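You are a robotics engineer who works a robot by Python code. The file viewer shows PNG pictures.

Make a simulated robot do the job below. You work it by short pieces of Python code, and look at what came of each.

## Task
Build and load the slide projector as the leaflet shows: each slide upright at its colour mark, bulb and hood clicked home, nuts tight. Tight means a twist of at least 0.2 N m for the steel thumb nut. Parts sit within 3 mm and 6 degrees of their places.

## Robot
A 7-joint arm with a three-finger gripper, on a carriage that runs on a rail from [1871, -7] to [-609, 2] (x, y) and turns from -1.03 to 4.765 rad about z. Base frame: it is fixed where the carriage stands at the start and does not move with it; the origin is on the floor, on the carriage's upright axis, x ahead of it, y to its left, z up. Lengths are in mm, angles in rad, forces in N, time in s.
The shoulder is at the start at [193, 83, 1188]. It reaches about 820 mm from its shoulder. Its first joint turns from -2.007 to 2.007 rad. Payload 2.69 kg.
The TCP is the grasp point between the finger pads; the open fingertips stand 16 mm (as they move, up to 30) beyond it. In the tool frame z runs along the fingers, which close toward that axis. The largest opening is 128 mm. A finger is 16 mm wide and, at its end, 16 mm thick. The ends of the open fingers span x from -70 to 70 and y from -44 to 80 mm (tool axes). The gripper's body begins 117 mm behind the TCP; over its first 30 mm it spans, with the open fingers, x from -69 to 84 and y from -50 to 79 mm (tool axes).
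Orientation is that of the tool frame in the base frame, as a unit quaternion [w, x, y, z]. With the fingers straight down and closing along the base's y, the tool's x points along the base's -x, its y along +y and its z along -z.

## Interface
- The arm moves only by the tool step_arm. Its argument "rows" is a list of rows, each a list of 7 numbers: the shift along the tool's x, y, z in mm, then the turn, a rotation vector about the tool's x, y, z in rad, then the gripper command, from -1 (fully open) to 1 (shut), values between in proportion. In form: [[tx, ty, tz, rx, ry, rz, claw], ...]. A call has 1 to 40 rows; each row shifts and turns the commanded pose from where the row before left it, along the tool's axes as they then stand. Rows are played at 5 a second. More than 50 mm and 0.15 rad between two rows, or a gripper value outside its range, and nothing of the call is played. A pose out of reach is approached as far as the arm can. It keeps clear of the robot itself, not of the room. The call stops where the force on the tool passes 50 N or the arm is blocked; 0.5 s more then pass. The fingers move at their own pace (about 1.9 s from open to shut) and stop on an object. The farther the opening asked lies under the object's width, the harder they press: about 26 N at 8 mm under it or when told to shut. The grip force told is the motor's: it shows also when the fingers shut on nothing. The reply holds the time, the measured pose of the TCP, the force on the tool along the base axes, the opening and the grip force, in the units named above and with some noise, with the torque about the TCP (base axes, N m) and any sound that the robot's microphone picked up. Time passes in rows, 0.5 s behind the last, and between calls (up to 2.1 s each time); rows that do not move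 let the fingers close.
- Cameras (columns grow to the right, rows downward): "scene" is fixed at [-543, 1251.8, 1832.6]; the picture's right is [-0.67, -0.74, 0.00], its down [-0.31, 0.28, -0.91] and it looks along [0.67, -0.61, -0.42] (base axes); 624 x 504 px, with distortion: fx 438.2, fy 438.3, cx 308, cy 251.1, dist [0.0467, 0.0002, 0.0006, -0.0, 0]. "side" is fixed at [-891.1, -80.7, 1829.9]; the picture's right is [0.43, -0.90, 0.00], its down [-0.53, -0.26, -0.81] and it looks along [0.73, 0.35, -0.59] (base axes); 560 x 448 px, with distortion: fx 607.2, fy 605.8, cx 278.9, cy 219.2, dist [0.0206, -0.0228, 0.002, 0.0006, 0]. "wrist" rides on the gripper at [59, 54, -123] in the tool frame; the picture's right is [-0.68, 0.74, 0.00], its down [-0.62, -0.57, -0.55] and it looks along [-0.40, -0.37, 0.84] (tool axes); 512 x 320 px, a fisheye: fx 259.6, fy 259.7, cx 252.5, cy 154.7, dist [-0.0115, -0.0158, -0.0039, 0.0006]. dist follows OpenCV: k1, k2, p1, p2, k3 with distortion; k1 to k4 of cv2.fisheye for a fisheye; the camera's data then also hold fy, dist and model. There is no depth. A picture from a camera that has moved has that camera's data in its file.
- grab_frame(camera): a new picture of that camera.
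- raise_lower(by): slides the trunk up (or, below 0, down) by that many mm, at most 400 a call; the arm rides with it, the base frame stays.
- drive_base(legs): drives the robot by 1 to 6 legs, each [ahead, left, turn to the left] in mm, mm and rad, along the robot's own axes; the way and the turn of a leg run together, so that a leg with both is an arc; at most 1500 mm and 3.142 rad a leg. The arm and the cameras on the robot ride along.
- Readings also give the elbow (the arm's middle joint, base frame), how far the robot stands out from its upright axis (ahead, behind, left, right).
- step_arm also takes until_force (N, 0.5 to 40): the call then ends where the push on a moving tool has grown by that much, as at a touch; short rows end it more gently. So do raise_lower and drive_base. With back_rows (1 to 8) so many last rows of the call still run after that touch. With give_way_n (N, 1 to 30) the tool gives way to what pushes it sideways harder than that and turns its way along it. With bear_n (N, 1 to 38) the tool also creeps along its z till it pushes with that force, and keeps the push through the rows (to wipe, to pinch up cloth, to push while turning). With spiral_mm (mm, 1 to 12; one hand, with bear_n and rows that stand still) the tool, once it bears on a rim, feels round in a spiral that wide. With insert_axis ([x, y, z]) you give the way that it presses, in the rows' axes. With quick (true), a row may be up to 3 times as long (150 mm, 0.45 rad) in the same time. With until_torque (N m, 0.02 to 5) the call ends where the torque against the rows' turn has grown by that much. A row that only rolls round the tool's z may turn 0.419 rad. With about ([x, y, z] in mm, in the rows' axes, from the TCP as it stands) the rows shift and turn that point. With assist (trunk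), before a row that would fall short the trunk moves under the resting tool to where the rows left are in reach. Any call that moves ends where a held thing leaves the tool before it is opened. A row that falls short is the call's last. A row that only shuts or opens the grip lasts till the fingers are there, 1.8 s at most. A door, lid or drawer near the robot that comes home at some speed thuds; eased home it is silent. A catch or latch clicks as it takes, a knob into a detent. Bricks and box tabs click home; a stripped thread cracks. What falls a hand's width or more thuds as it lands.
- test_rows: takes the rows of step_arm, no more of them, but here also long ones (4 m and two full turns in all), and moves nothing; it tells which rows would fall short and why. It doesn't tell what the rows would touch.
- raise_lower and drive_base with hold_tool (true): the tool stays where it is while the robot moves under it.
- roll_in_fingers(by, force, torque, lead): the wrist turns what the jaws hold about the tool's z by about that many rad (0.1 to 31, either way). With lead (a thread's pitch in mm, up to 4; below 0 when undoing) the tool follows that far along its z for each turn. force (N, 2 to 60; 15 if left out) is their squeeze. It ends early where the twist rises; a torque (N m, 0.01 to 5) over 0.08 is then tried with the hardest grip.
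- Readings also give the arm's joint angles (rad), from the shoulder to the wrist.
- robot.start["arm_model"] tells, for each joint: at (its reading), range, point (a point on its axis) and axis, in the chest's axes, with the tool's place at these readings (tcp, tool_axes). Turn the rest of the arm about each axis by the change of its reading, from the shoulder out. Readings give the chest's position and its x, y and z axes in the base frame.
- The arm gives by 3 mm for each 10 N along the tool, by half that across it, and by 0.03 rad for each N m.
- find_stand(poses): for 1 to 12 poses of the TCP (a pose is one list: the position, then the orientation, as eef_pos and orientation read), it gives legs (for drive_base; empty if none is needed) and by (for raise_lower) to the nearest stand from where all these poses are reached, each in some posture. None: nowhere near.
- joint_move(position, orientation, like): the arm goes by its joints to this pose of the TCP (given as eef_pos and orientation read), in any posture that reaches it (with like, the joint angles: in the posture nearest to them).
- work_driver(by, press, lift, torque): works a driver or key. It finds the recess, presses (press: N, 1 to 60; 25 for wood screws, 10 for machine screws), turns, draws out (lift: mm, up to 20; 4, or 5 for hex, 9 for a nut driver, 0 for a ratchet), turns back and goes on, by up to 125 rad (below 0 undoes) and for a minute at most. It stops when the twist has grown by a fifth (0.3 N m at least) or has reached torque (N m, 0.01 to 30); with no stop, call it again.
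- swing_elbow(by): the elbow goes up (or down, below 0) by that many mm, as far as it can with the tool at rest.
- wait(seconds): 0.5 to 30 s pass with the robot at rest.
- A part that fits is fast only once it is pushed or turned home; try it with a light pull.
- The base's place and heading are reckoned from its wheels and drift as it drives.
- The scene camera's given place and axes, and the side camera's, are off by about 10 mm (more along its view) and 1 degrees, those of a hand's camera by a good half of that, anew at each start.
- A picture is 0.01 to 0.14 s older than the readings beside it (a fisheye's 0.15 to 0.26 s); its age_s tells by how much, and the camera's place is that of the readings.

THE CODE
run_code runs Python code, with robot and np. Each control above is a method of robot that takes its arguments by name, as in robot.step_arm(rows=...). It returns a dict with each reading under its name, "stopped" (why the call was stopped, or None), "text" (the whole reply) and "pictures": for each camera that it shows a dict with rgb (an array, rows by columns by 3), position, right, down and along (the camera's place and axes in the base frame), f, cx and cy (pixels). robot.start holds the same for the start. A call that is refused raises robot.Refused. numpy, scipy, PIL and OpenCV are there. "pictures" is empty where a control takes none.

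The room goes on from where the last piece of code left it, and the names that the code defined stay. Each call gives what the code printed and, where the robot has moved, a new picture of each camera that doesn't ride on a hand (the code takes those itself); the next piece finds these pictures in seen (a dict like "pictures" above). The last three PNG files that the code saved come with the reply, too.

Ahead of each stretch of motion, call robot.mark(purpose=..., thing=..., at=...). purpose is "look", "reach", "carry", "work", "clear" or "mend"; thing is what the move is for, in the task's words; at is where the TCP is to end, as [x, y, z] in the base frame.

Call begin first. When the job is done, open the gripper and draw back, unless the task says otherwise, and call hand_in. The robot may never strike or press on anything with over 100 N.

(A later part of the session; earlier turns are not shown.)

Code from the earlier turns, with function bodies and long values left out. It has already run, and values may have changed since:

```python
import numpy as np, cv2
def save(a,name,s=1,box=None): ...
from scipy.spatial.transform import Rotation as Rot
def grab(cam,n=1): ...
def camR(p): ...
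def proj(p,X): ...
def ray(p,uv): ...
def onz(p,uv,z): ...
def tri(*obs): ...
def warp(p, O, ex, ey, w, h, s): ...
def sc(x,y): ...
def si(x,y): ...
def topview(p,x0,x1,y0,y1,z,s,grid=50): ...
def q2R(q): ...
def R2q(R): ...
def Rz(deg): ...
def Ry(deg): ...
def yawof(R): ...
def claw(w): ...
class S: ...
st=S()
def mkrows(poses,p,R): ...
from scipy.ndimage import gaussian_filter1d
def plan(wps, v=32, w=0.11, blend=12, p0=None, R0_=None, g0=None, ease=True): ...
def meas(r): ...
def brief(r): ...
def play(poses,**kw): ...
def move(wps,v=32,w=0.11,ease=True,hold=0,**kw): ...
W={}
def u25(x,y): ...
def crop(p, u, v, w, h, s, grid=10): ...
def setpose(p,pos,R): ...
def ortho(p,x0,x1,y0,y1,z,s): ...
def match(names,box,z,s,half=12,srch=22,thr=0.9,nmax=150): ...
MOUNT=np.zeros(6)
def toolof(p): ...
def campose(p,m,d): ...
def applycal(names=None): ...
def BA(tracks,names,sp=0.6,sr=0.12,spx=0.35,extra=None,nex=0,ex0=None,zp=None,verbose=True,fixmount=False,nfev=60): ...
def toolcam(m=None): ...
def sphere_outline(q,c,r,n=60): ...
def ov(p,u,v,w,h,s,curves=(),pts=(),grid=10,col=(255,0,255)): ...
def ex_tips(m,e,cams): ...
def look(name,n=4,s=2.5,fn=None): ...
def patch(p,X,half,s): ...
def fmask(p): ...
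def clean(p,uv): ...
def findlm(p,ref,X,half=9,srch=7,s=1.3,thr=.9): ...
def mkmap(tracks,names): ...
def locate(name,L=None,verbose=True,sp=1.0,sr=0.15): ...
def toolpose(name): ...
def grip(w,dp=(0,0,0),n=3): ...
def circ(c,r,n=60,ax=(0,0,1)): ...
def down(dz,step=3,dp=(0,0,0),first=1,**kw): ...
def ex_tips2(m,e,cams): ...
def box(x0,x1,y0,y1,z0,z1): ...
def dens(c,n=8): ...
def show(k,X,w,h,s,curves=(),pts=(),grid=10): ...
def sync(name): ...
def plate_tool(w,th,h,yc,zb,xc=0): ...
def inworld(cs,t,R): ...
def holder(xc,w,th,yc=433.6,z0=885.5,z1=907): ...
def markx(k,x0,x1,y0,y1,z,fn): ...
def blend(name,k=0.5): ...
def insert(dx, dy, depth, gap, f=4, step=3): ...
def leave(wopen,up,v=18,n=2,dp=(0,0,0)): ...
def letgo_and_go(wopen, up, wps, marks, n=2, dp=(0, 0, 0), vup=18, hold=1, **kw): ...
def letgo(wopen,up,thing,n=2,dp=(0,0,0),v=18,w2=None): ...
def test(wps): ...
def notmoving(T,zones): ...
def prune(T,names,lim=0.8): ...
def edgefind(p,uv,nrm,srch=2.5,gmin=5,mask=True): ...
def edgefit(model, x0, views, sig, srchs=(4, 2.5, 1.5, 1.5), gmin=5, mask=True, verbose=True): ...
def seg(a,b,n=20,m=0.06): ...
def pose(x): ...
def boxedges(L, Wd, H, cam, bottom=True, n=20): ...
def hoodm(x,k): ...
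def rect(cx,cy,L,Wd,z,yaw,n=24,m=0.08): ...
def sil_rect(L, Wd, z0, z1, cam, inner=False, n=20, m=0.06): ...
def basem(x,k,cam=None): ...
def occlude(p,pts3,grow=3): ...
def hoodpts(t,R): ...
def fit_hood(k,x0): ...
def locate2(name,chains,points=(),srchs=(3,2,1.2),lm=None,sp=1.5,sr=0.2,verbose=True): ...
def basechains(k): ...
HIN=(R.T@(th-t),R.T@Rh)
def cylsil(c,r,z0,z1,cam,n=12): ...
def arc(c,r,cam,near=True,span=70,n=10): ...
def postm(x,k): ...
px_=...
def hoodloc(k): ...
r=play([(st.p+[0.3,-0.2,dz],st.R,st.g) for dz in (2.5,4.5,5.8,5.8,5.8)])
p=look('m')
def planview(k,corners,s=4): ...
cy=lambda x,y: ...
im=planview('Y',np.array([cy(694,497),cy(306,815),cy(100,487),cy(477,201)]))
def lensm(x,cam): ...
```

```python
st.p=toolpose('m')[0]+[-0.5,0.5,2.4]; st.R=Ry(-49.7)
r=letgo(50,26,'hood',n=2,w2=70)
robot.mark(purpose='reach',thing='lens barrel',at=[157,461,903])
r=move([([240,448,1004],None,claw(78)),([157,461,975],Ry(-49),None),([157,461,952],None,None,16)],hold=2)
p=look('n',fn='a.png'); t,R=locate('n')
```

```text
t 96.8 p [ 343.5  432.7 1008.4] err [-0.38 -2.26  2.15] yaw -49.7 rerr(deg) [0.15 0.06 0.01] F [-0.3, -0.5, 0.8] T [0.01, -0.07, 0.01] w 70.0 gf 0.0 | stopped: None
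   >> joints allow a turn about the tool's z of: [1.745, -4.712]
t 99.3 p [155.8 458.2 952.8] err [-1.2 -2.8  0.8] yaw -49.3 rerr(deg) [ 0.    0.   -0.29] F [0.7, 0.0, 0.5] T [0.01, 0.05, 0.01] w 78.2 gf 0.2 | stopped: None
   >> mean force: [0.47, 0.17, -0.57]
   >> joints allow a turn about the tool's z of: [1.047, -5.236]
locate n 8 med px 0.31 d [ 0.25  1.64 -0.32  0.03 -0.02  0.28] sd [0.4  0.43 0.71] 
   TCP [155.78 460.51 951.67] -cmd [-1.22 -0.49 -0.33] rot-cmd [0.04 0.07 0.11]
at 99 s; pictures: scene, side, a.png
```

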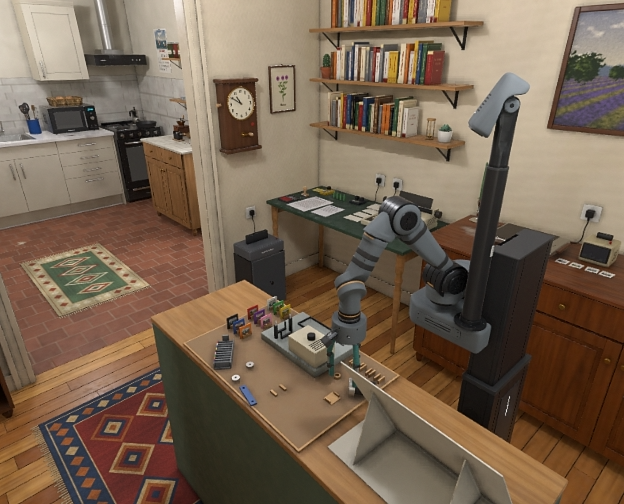

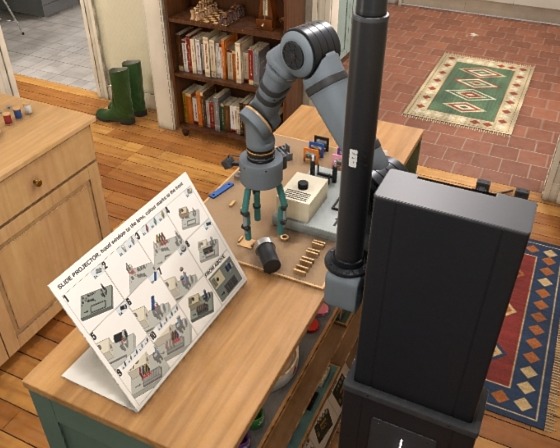

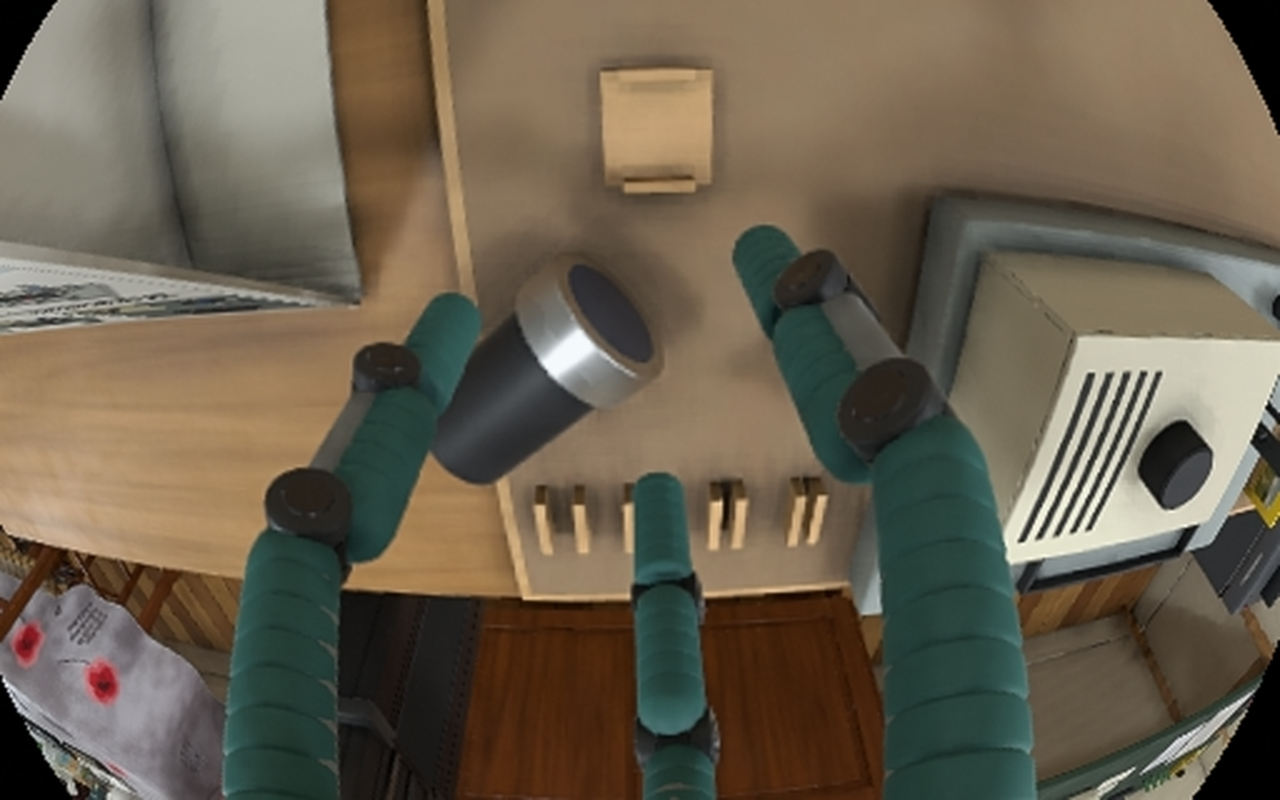

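```python
def lensm(x,cam,far=False):
    c=np.array(x[:3]); az,pi_=np.radians(x[3]),np.radians(x[4]); a=np.array([np.cos(az)*np.cos(pi_),np.sin(az)*np.cos(pi_),np.sin(pi_)])
    Rb,Lb,Rr_,Lr=x[5:9]; v=cam-c; s=v@a; e1=v-s*a; D_=np.linalg.norm(e1); e1/=D_; e2=np.cross(a,e1); E=[]
    def ring(t,r,a0,a1,n=12): 
        an=np.linspace(a0,a1,n); return c+t*a+r*(np.outer(np.cos(an),e1)+np.outer(np.sin(an),e2))
    for r,t0,t1,n in((Rb,-Lb,-12,20),(Rr_,0,Lr,6)):
        al=np.arccos(r/D_)
        for sg in(-1,1): d=r*(np.cos(al)*e1+sg*np.sin(al)*e2); E.append(seg(c+t0*a+d,c+t1*a+d,n))
    E+=[ring(-Lb,Rb,-1.3,1.3),ring(0,Rr_,-1.3,1.3),ring(Lr,Rr_,-1.3,1.3)]
    return E
lx=edgefit(lambda x,k_:lensm(x,W[k_]['position']),[138.4,444.8,882.5,41.3,3,21.3,61.7,25.8,17.7],['J','P','T','Q','U','m','h'],[2,2,2,2,2,1,2,1,1],srchs=(2,1.5,1.2))
ln=edgefit(lambda x,k_:lensm(x,W[k_]['position']),lx,['n'],[3,3,.3,2,.5,.05,.05,.05,.05],srchs=(3,2,1.2))
save(np.hstack([show(k,[120,435,882],130,130,4,lensm(x,W[k]['position']),grid=0) for k,x in(('J',lx),('m',lx),('n',ln))]),'a.png')
save(np.vstack([np.hstack([topview(W[k],570,720,290,570,z,2.3,10) for k in 'AhR']) for z in (908,)]),'b.png')
```

```text
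fit [138.21 443.4  882.82  41.43   2.78  21.39  61.5   25.91  17.74] n 495 med 0.15 
  sd [0.13 0.12 0.16 0.16 0.22 0.05 0.15 0.11 0.16]
fit [138.19 441.57 882.88  41.4    2.82  21.4   61.5   25.91  17.74] n 51 med 0.13 
  sd [0.18 0.26 0.29 0.27 0.32 0.05 0.05 0.05 0.05]
at 99 s; pictures: a.png, b.png
```

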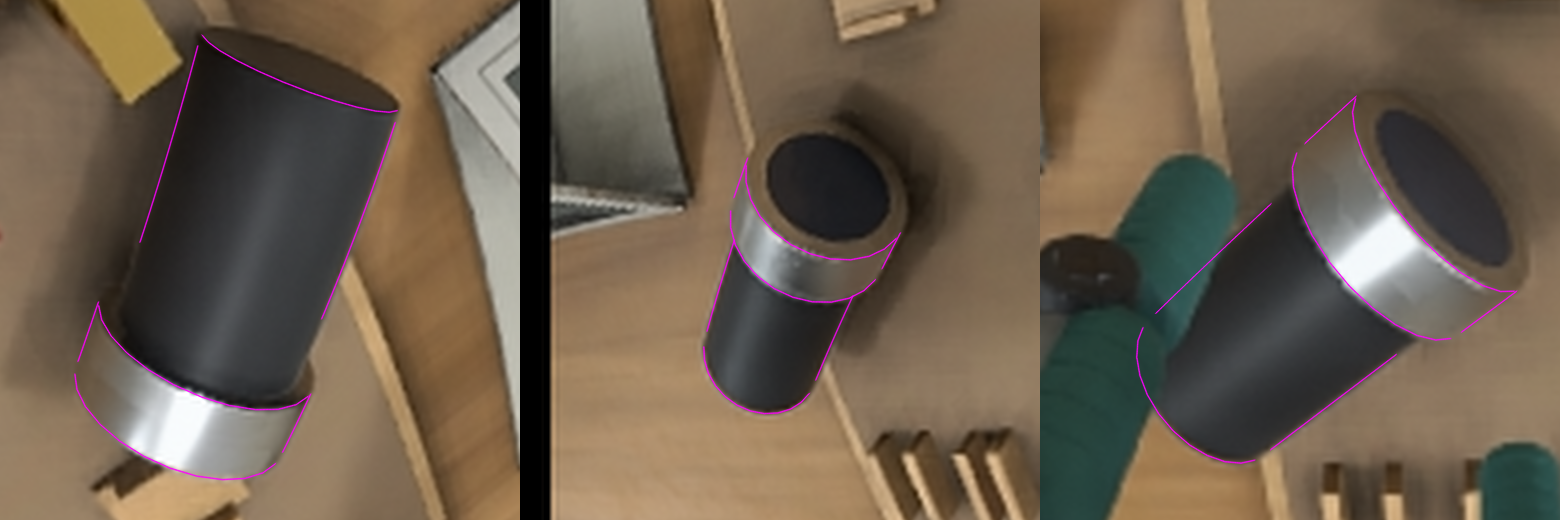

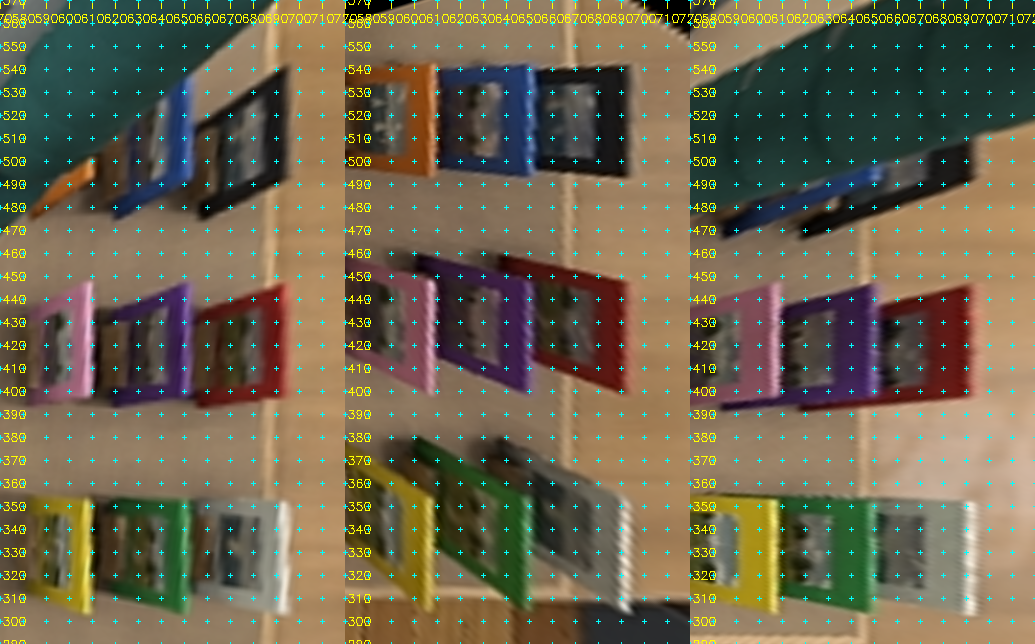

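```python
GC=np.array([-1.45,-1.1,0])
for k,p in W.items():
    t,R=toolpose(k); p['d']=p.get('d',np.zeros(6)).copy(); p['d'][:3]+=R@GC
MOUNT[:3]-=GC; applycal()
DB=np.mean([W[k]['d'] for k in W],0); print('mean d',DB,'sd',np.std([W[k]['d'] for k in W],0))
# fold the mean offset into the nominal pose, so that priors stay centred
for k,p in W.items(): p['d'][:3]-=DB[:3]
_toolof=toolof
def toolof(p):
    t,R=_toolof(p); return t+DB[:3],R
applycal()
HIN=(HIN[0]-GC,HIN[1])
t,R=toolpose('n'); print(t,W['n']['position'])
st.p=t.copy()
r=move([([157,458.2,925],Ry(-48.6),None,16),([157,458.2,902.5],None,None,10)],hold=1,until_force=4)
p=look('o',fn='a.png'); t,R=toolpose('o')
lo=edgefit(lambda x,k_:lensm(x,W[k_]['position']),ln,['o'],[3,3,1,2,.5,.05,.05,.05,.05],srchs=(5,3,2,1.2))
print('junction in tool',R.T@(lo[:3]-t),'az rel',lo[3]-90-yawof(R))
save(show('o',[135,440,882],160,160,5,lensm(lo,p['position']),grid=0),'b.png')
```

```text
mean d [ 0.86  1.39 -0.38 -0.01  0.05  0.05] sd [0.77 1.04 1.24 0.09 0.08 0.1 ]
[155.91 458.7  951.66] [ 159.29  548.38 1074.21]
t 101.9 p [158.1 458.3 903.6] err [1.1 0.1 1.1] yaw -48.7 rerr(deg) [ 0.    0.   -0.07] F [-0.6, -0.6, -0.7] T [0.04, 0.01, 0.02] w 78.2 gf 0.1 | stopped: None
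   >> joints allow a turn about the tool's z of: [1.047, -5.236]
fit [137.91 444.17 882.15  40.82   2.89  21.39  61.5   25.91  17.75] n 52 med 0.11 
  sd [0.25 0.57 0.59 0.27 0.31 0.05 0.05 0.05 0.05]
junction in tool [  0.63 -27.23  20.33] az rel -0.39146458040040244
at 102 s; pictures: scene, side, a.png, b.png
```

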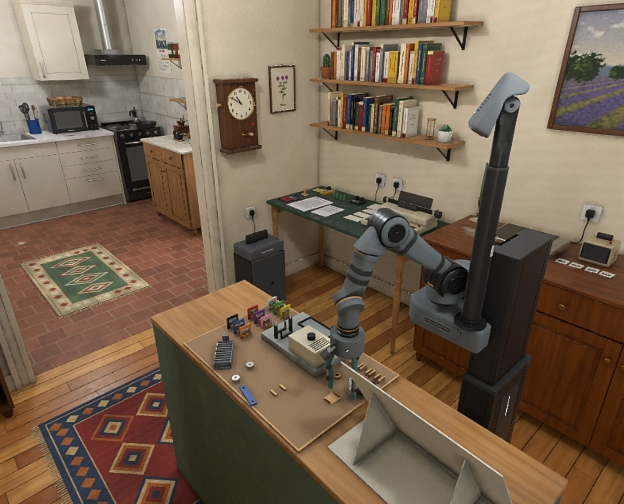

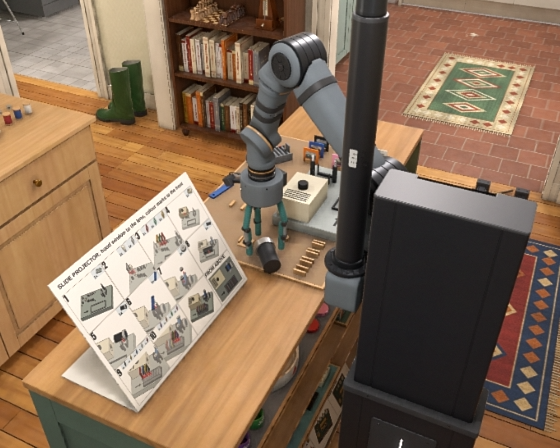

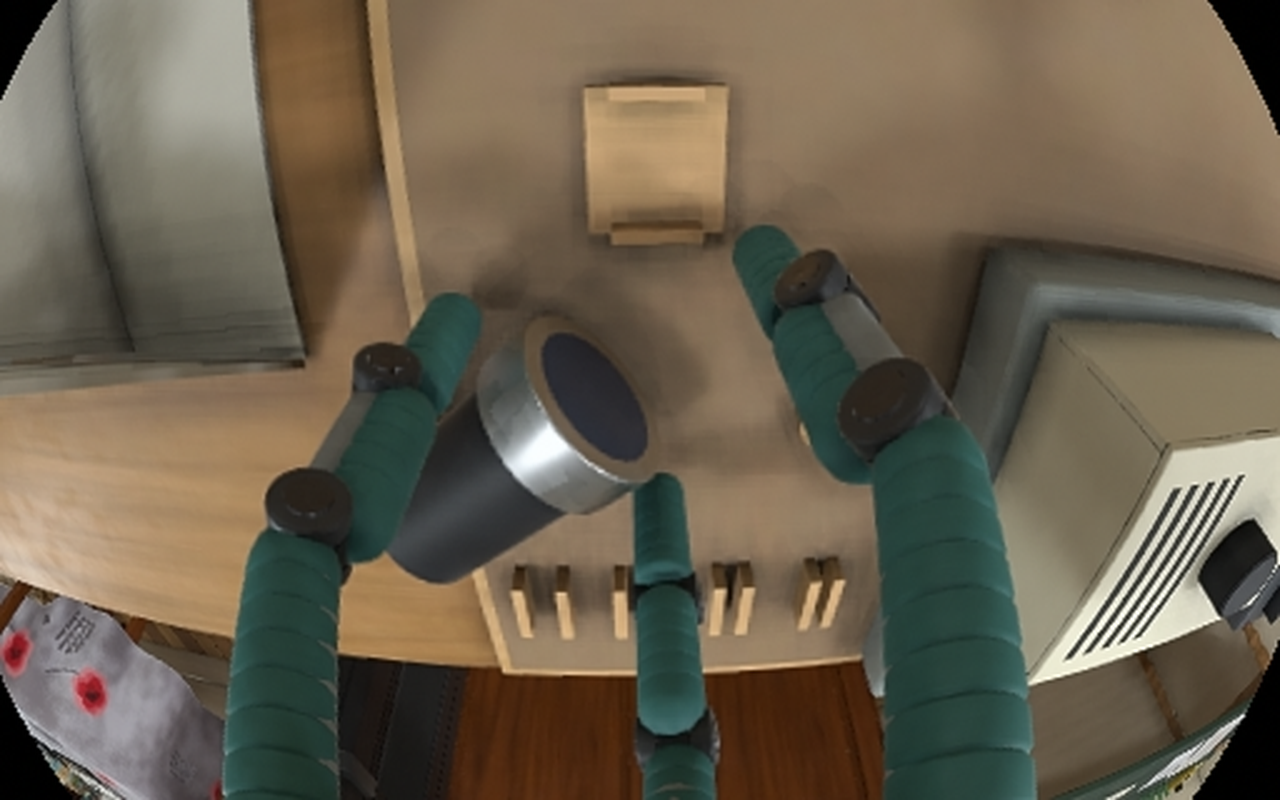

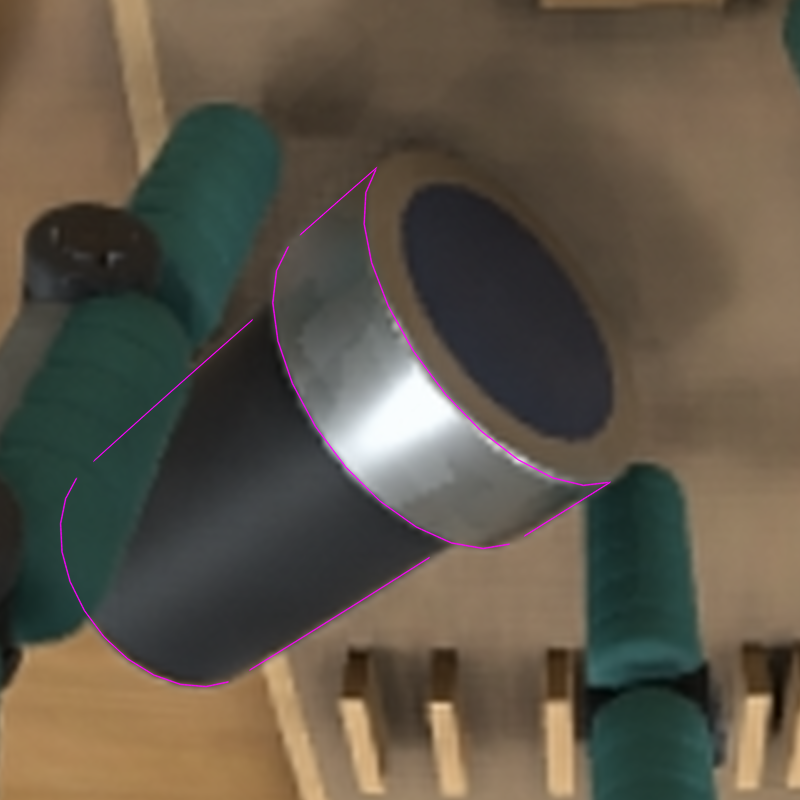

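```python
r=grip(48,(-0.9,-0.8,0),n=4)
robot.mark(purpose='carry',thing='lens barrel',at=[547,431.5,938])
r=move([(st.p+[0,0,32],None,None,10)],hold=1)
p=look('p',fn='a.png'); t,R=toolpose('p')
def lens_in_hand(k,guess):
    p=W[k]; t,R=toolpose(k); c=t+R@guess[0]
    x=edgefit(lambda x,k_:lensm(x,W[k_]['position']),[*c,yawof(R)+90+guess[1],guess[2],21.39,61.5,25.91,17.75],[k],[3,3,2,3,5,.05,.05,.05,.05],srchs=(5,3,2,1.2))
    g=(R.T@(x[:3]-t),x[3]-90-yawof(R),x[4]); print('junction in tool',g)
    save(show(k,c,180,180,4,lensm(x,p['position']),grid=0),'b.png'); return g,x
LG,x=lens_in_hand('p',(np.array([0,-26,20.3]),0,2.8))
```

```text
t 102.8 p [156.7 458.1 903.6] err [0.6 0.7 1.1] yaw -48.7 rerr(deg) [-0.15 -0.06 -0.07] F [-1.1, -1.7, 0.2] T [-0.02, -0.03, 0.01] w 60.1 gf 25.7 | stopped: None
   >> mean force: [-0.43, -0.38, 0.04]
   >> joints allow a turn about the tool's z of: [1.047, -5.236]
t 104.4 p [157.6 456.4 935.2] err [ 1.5 -1.   0.7] yaw -48.6 rerr(deg) [ 0.1  -0.05  0.03] F [-0.2, 0.2, -1.3] T [0.06, -0.04, -0.01] w 60.1 gf 26.3 | stopped: None
   >> joints allow a turn about the tool's z of: [1.047, -5.236]
fit [139.14 441.17 915.52  41.05   3.06  21.39  61.5   25.91  17.75] n 37 med 0.14 
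  sd [0.35 0.86 0.88 0.29 0.48 0.05 0.05 0.05 0.05]
junction in tool (array([  0.15, -25.98,  19.84]), np.float64(-0.26922668245136805), np.float64(3.060701315234946))
at 105 s; pictures: scene, side, a.png, b.png
```

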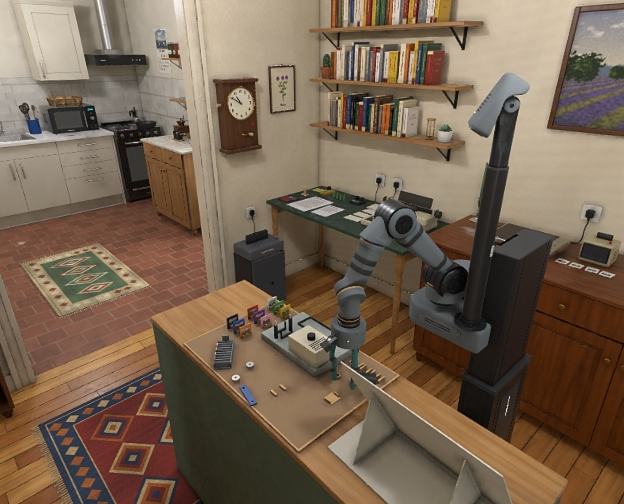

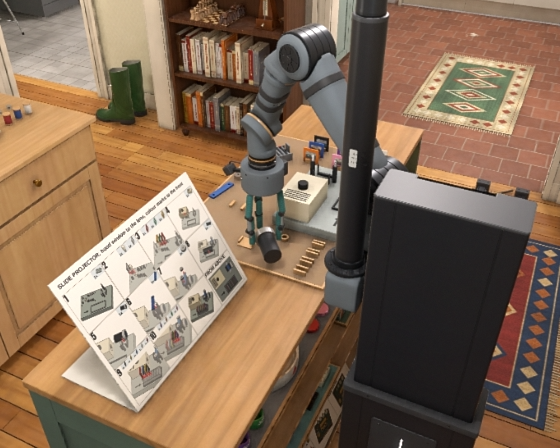

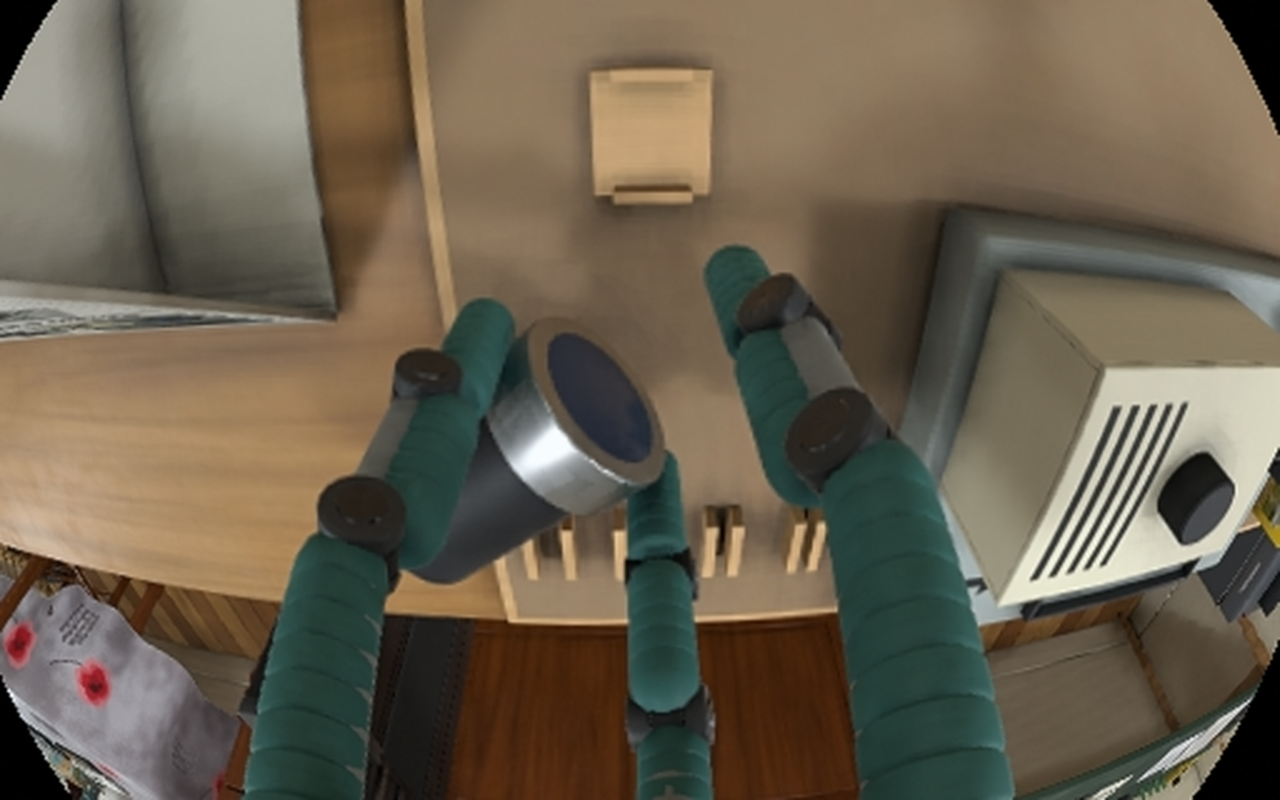

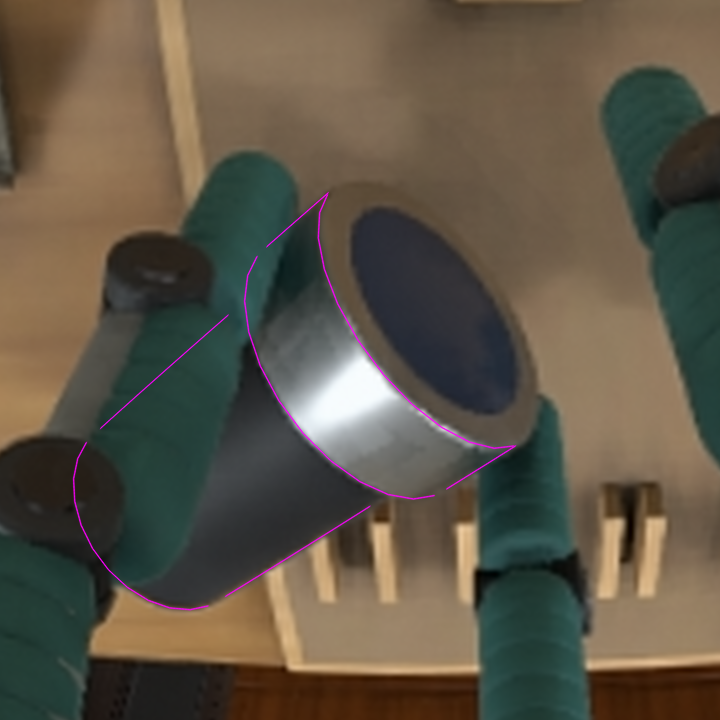

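```python
RL=Rot.from_euler('y',3.0,degrees=True).as_matrix()@Ry(-90.17)
J_=np.array([522.7,431.65,917.4]); PL=J_-RL@LG[0]; print(PL)
wps=[([165,462,985],None,None,20),([260,470,1028],Ry(-58),None),([470,440,1030],RL,None),(PL+[0,0,80],RL,None,24),(PL+[0,0,29],RL,None,14)]
ps=plan(wps,v=30); print(robot.test_rows(rows=mkrows(ps,st.p,st.R))['text'])
r=play(ps+[ps[-1]]*2)
p=look('q',fn='a.png')
def lens_in_hand(k,guess):
    p=W[k]; t,R=toolpose(k); c=t+R@guess[0]; a=R@guess[1]
    x=edgefit(lambda x,k_:lensm(x,W[k_]['position']),[*c,np.degrees(np.arctan2(a[1],a[0])),np.degrees(np.arcsin(a[2])),21.39,61.5,25.91,17.75],[k],[1,1,.5,1,3,.05,.05,.05,.05],srchs=(3,2,1.2))
    az,pi_=np.radians(x[3:5]); a=np.array([np.cos(az)*np.cos(pi_),np.sin(az)*np.cos(pi_),np.sin(pi_)])
    g=(R.T@(x[:3]-t),R.T@a); print('junction in tool',g); return g,x
LG2=(LG[0],np.array([0.0047,np.cos(np.radians(3)),-np.sin(np.radians(3))]))
HOODX=[344.1,432.8,947.3,-.44,0,0]
def hoodchains(k):
    t0,R0_=pose(HOODX); return inworld(boxedges(132,91.8,60.2,R0_.T@(W[k]['position']-t0)),t0,R0_)
def lensloc(k):
    global LG2
    p=W[k]; LG2,x=lens_in_hand(k,LG2)
    occlude(p,np.concatenate(lensm(x,p['position'])))
    t,R=locate2(k,basechains(k)+postm(px_,k)+hoodchains(k),srchs=(3,2,1.5,1.2),sp=1.5)
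    c=t+R@LG2[0]; a=R@LG2[1]; print('junction',c,'az',np.degrees(np.arctan2(a[1],a[0])),'pitch',np.degrees(np.arcsin(a[2])),'rear',c-61.5*a)
    x[:3]=c
    save(show(k,[480,410,900],400,260,3,basechains(k)+postm(px_,k)+hoodchains(k)+lensm(x,p['position']),grid=0),'b.png'); return t,R,c,a
t,R,c,a=lensloc('q')
```

```text
[549.68 431.42 935.85]
every row is in reach
t 112.1 p [548.5 430.2 965.4] err [-1.18 -1.22  0.55] yaw -90.3 rerr(deg) [-0.16 -0.08 -0.15] F [0.5, -0.5, -1.8] T [0.01, -0.08, 0.01] w 60.1 gf 26.1 | stopped: None
   >> mean force: [0.25, -0.11, -1.62]
   >> joints allow a turn about the tool's z of: [1.396, -4.887]
fit [524.21 432.28 945.88  -0.32   0.44  21.39  61.5   25.91  17.76] n 39 med 0.16 
  sd [0.46 0.27 0.41 0.31 0.42 0.05 0.05 0.05 0.05]
junction in tool (array([  0.19, -25.82,  19.7 ]), array([-0.  ,  1.  , -0.06]))
locate2 q 232 0 med 0.13 d [-1.17 -1.66  0.34  0.04  0.03  0.01] sd [0.2  0.18 0.31 0.08 0.08 0.06] 
   TCP [549.78 430.34 964.65] -cmd [ 0.1  -1.08 -0.2 ] rot-cmd [ 0.07 -0.21  0.01]
junction [523.04 430.63 946.23] az -0.3151432283865292 pitch 0.4175799716392769 rear [461.54 430.97 945.78]
at 113 s; pictures: scene, side, a.png, b.png
```

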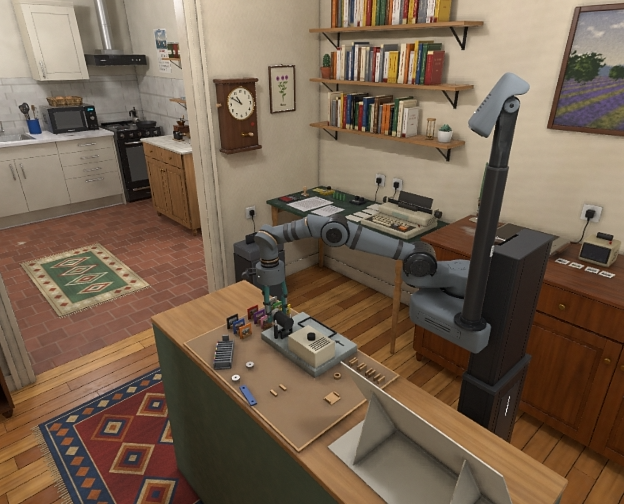

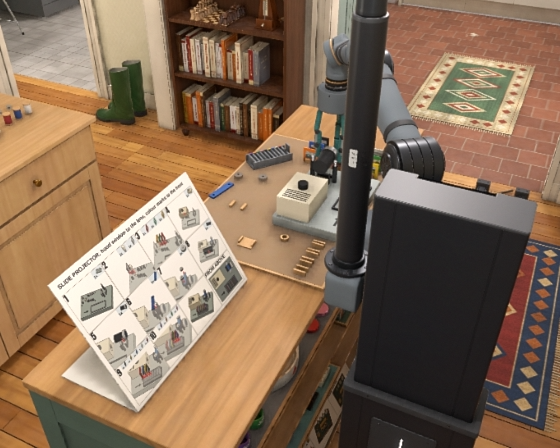

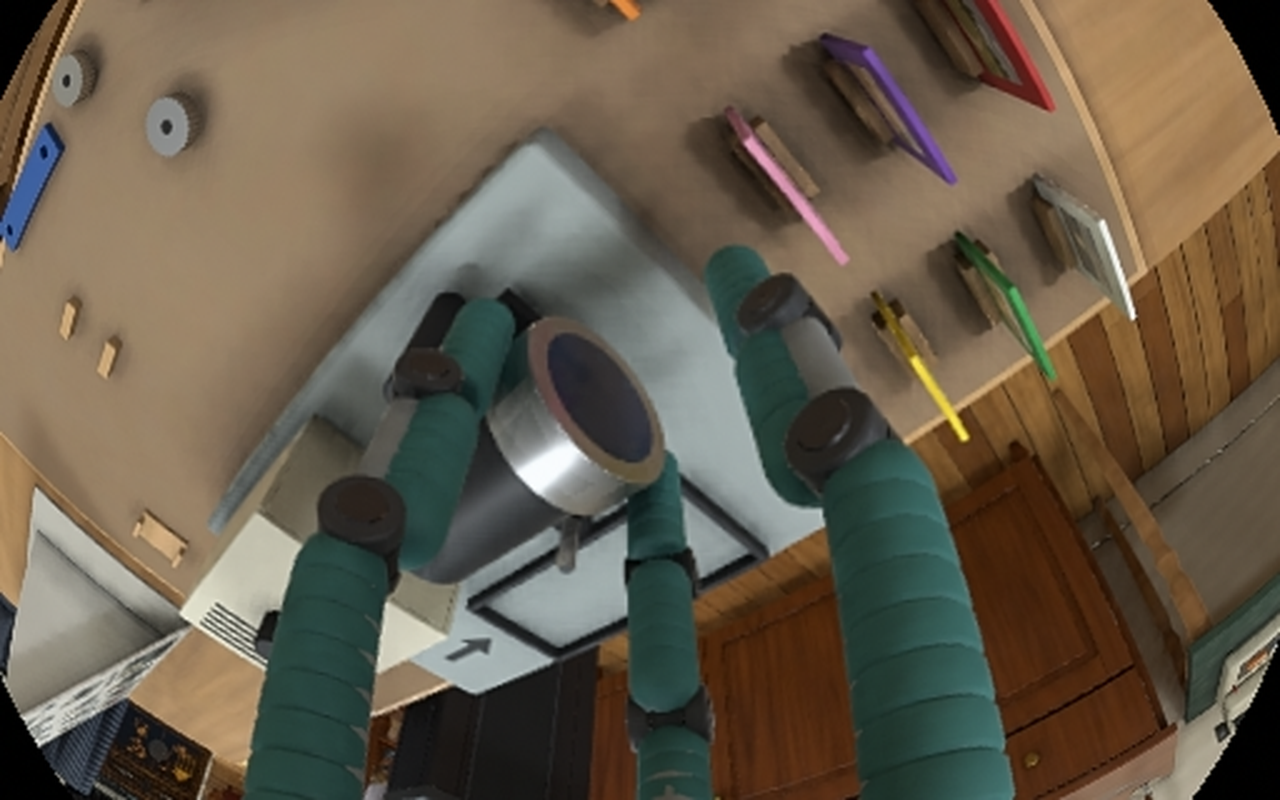

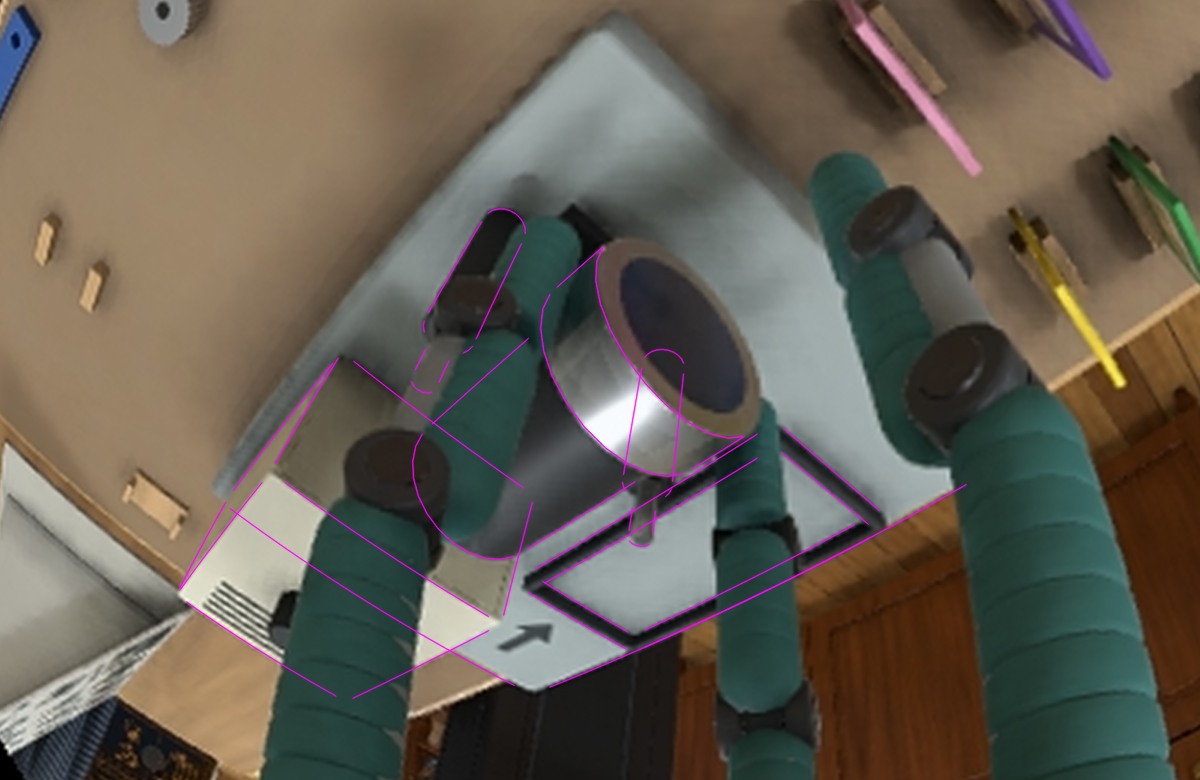

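```python
# plane of the leaflet from view Y, then the same patch from the other views
def planraw(k,corners,s=3):
    p=W[k]; v=ray(p,corners)@camR(p); n=v[:,:2]/v[:,2:]
    Hm=cv2.getPerspectiveTransform(np.float32([[0,0],[286.2,0],[286.2,204.3],[0,204.3]]),n.astype(np.float32))
    jj,ii=np.mgrid[-10*s:215*s,-10*s:297*s]; q=np.stack([ii.ravel()/s,jj.ravel()/s,np.ones(ii.size)],1)@Hm.T; q=q/q[:,2:]
    uv=proj(p,p['position']+q@camR(p).T).astype(np.float32).reshape(jj.shape+(2,))
    return cv2.remap(p['f32'],uv[...,0],uv[...,1],cv2.INTER_LANCZOS4)
cY=np.array([cy(694,497),cy(306,815),cy(100,487),cy(477,201)])
cP=[u25(1276,290),u25(1144,412),u25(1052,282),u25(1185,171)]
X3=[tri((W['Y'],a),(W['P'],b))[0] for a,b in zip(cY[1:],cP[1:])]; X3=[X3[0]+X3[2]-X3[1]]+X3; print(np.array(X3))
ref=planraw('Y',cY); acc=[ref]
for k in ['Z','P','Q','I','J']:
    im=planraw(k,proj(W[k],np.array(X3))); M=np.eye(3,dtype=np.float32); msk=np.zeros(ref.shape[:2],np.uint8); msk[:,300:]=1
    try:
        for g in (15,7,3): cc,M=cv2.findTransformECC(ref.mean(2),im.mean(2),M,cv2.MOTION_HOMOGRAPHY,(3,100,1e-6),msk,g)
        print(k,cc)
        if cc>.97: acc.append(cv2.warpPerspective(im,M,ref.shape[1::-1],flags=cv2.INTER_CUBIC|cv2.WARP_INVERSE_MAP))
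    except Exception as ex: print(k,'no')
av=np.mean(acc,0); save(np.clip(av[:,380:]*1.3,0,255),'a.png',2)
xs=np.arange(av.shape[1])/3-10+269.36
def edges(prof,x0,x1,thr=1.2):
    g=np.linalg.norm(gaussian_filter1d(prof,2,axis=0,order=1),axis=1); out=[]
    for i in range(1,len(g)-1):
        if x0<xs[i]<x1 and g[i]>thr and g[i]>=g[i-1] and g[i]>g[i+1]: out.append(round(float(xs[i]+0.5*(g[i-1]-g[i+1])/(g[i-1]-2*g[i]+g[i+1])/3),1))
    return out
print('lens line',edges(av[(10+42)*3:(10+66)*3].mean(0),395,565)); print('nut line',edges(av[(10+19)*3:(10+22)*3].mean(0),470,565),edges(av[(10+86)*3:(10+90)*3].mean(0),470,565))
print('hood line',edges(av[(10+14)*3:(10+19)*3].mean(0),262,420)); print('magazine',edges(av[(10+150)*3:(10+175)*3].mean(0),355,510,.6))
```

```text
[[-57.19 497.25 914.32]
 [ 39.5  486.22 923.64]
 [ 38.03 455.23 866.73]
 [-58.66 466.26 857.4 ]]
Z 0.9944614890654173
P 0.9938402578357097
Q 0.988381562723775
I 0.9861954684362931
J 0.6068528952840083
lens line [406.8, 411.7, 458.6, 479.0, 483.8, 499.8, 520.1, 525.1, 535.8, 541.0, 551.1, 556.1, 564.6]
nut line [475.1, 480.6, 487.2, 494.9, 501.4, 506.0, 550.9, 556.0, 560.7, 564.4] [475.3, 481.0, 487.8, 495.3, 501.9, 506.4, 551.2, 556.2, 561.1, 564.7]
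hood line [269.1, 281.4, 286.3, 342.8, 406.5, 411.3]
magazine [356.6, 361.7, 366.7, 371.6, 376.2, 380.2, 384.8, 387.9, 394.2, 398.6, 402.6, 405.6, 412.6, 416.3, 419.4, 422.5, 425.5, 429.3, 433.4, 438.2, 443.0, 447.2, 450.8, 453.3, 456.4, 462.1, 465.8, 469.2, 474.2, 478.3, 485.9, 489.6, 493.2, 497.5, 502.4, 507.2]
at 113 s; pictures: a.png
```

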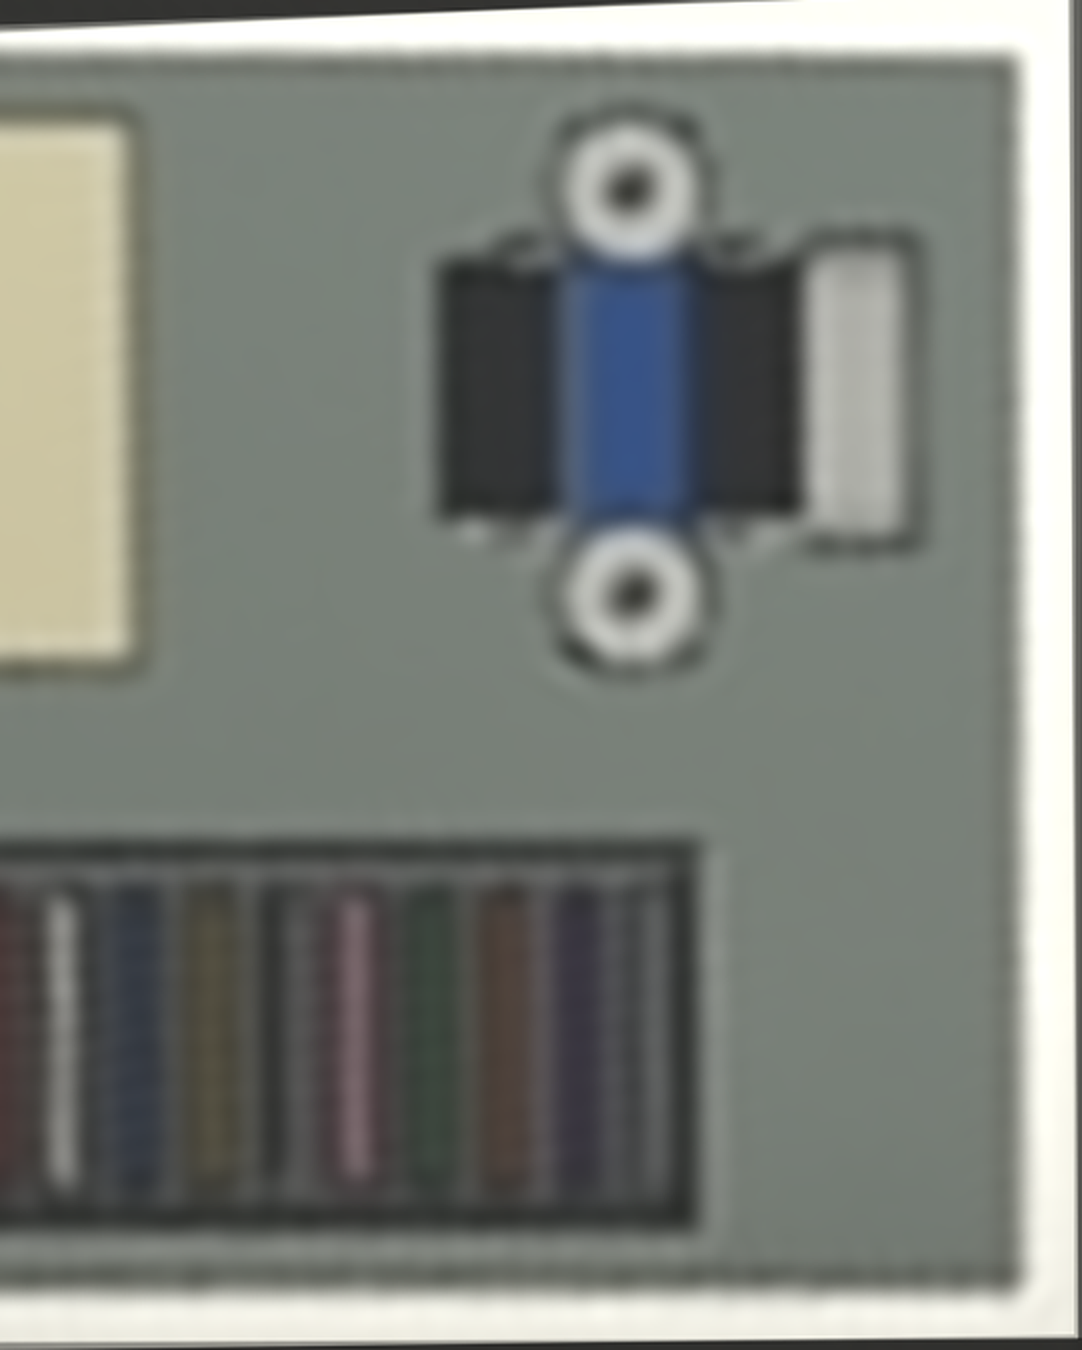

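```python
st.p=toolpose('q')[0]
r=down(33,3,(-0.5,0.9,0),until_force=6)
r=play([(st.p,st.R,st.g)])
p=look('r',fn='a.png'); t,R,c,a=lensloc('r')
```

```text
t 117.6 p [548.1 431.1 936.4] err [-1.18 -0.14  4.75] yaw -90.2 rerr(deg) [ 0.   -0.08  0.01] F [0.9, -1.0, -0.1] T [-0.01, 0.0, 0.03] w 60.1 gf 26.2 | stopped: stopped in row 11: the force on the tool changed by as much as was asked; the commanded pose now lies on the row's line, as far along as the tool got
   >> joints allow a turn about the tool's z of: [1.396, -4.887]
   >> stopped in row 11: the force on the tool changed by as much as was asked; the commanded pose now lies on the row's line, as far along as the tool got
t 118.0 p [548.1 431.2 936.4] err [0.  0.1 0. ] yaw -90.2 rerr(deg) [-0.16  0.16  0.  ] F [0.8, -2.0, 3.6] T [-0.07, 0.06, 0.16] w 60.1 gf 26.0 | stopped: None
   >> mean force: [0.31, -0.77, 1.04]
   >> joints allow a turn about the tool's z of: [1.396, -4.887]
fit [523.8  433.79 917.18  -0.27  -0.67  21.39  61.5   25.92  17.75] n 32 med 0.15 
  sd [0.45 0.25 0.41 0.33 0.43 0.05 0.05 0.05 0.05]
junction in tool (array([  0.18, -25.83,  19.52]), array([-0.  ,  1.  , -0.04]))
locate2 r 221 0 med 0.13 d [-0.75 -1.48 -0.28  0.07 -0.02  0.1 ] sd [0.19 0.17 0.28 0.07 0.08 0.05] 
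   TCP [549.87 432.12 935.03] -cmd [ 1.77  1.02 -1.37] rot-cmd [-0.    0.08  0.2 ]
junction [523.05 432.28 916.89] az -0.17026793865021644 pitch -0.6576865225242692 rear [461.55 432.46 917.6 ]
at 119 s; pictures: scene, side, a.png, b.png
```

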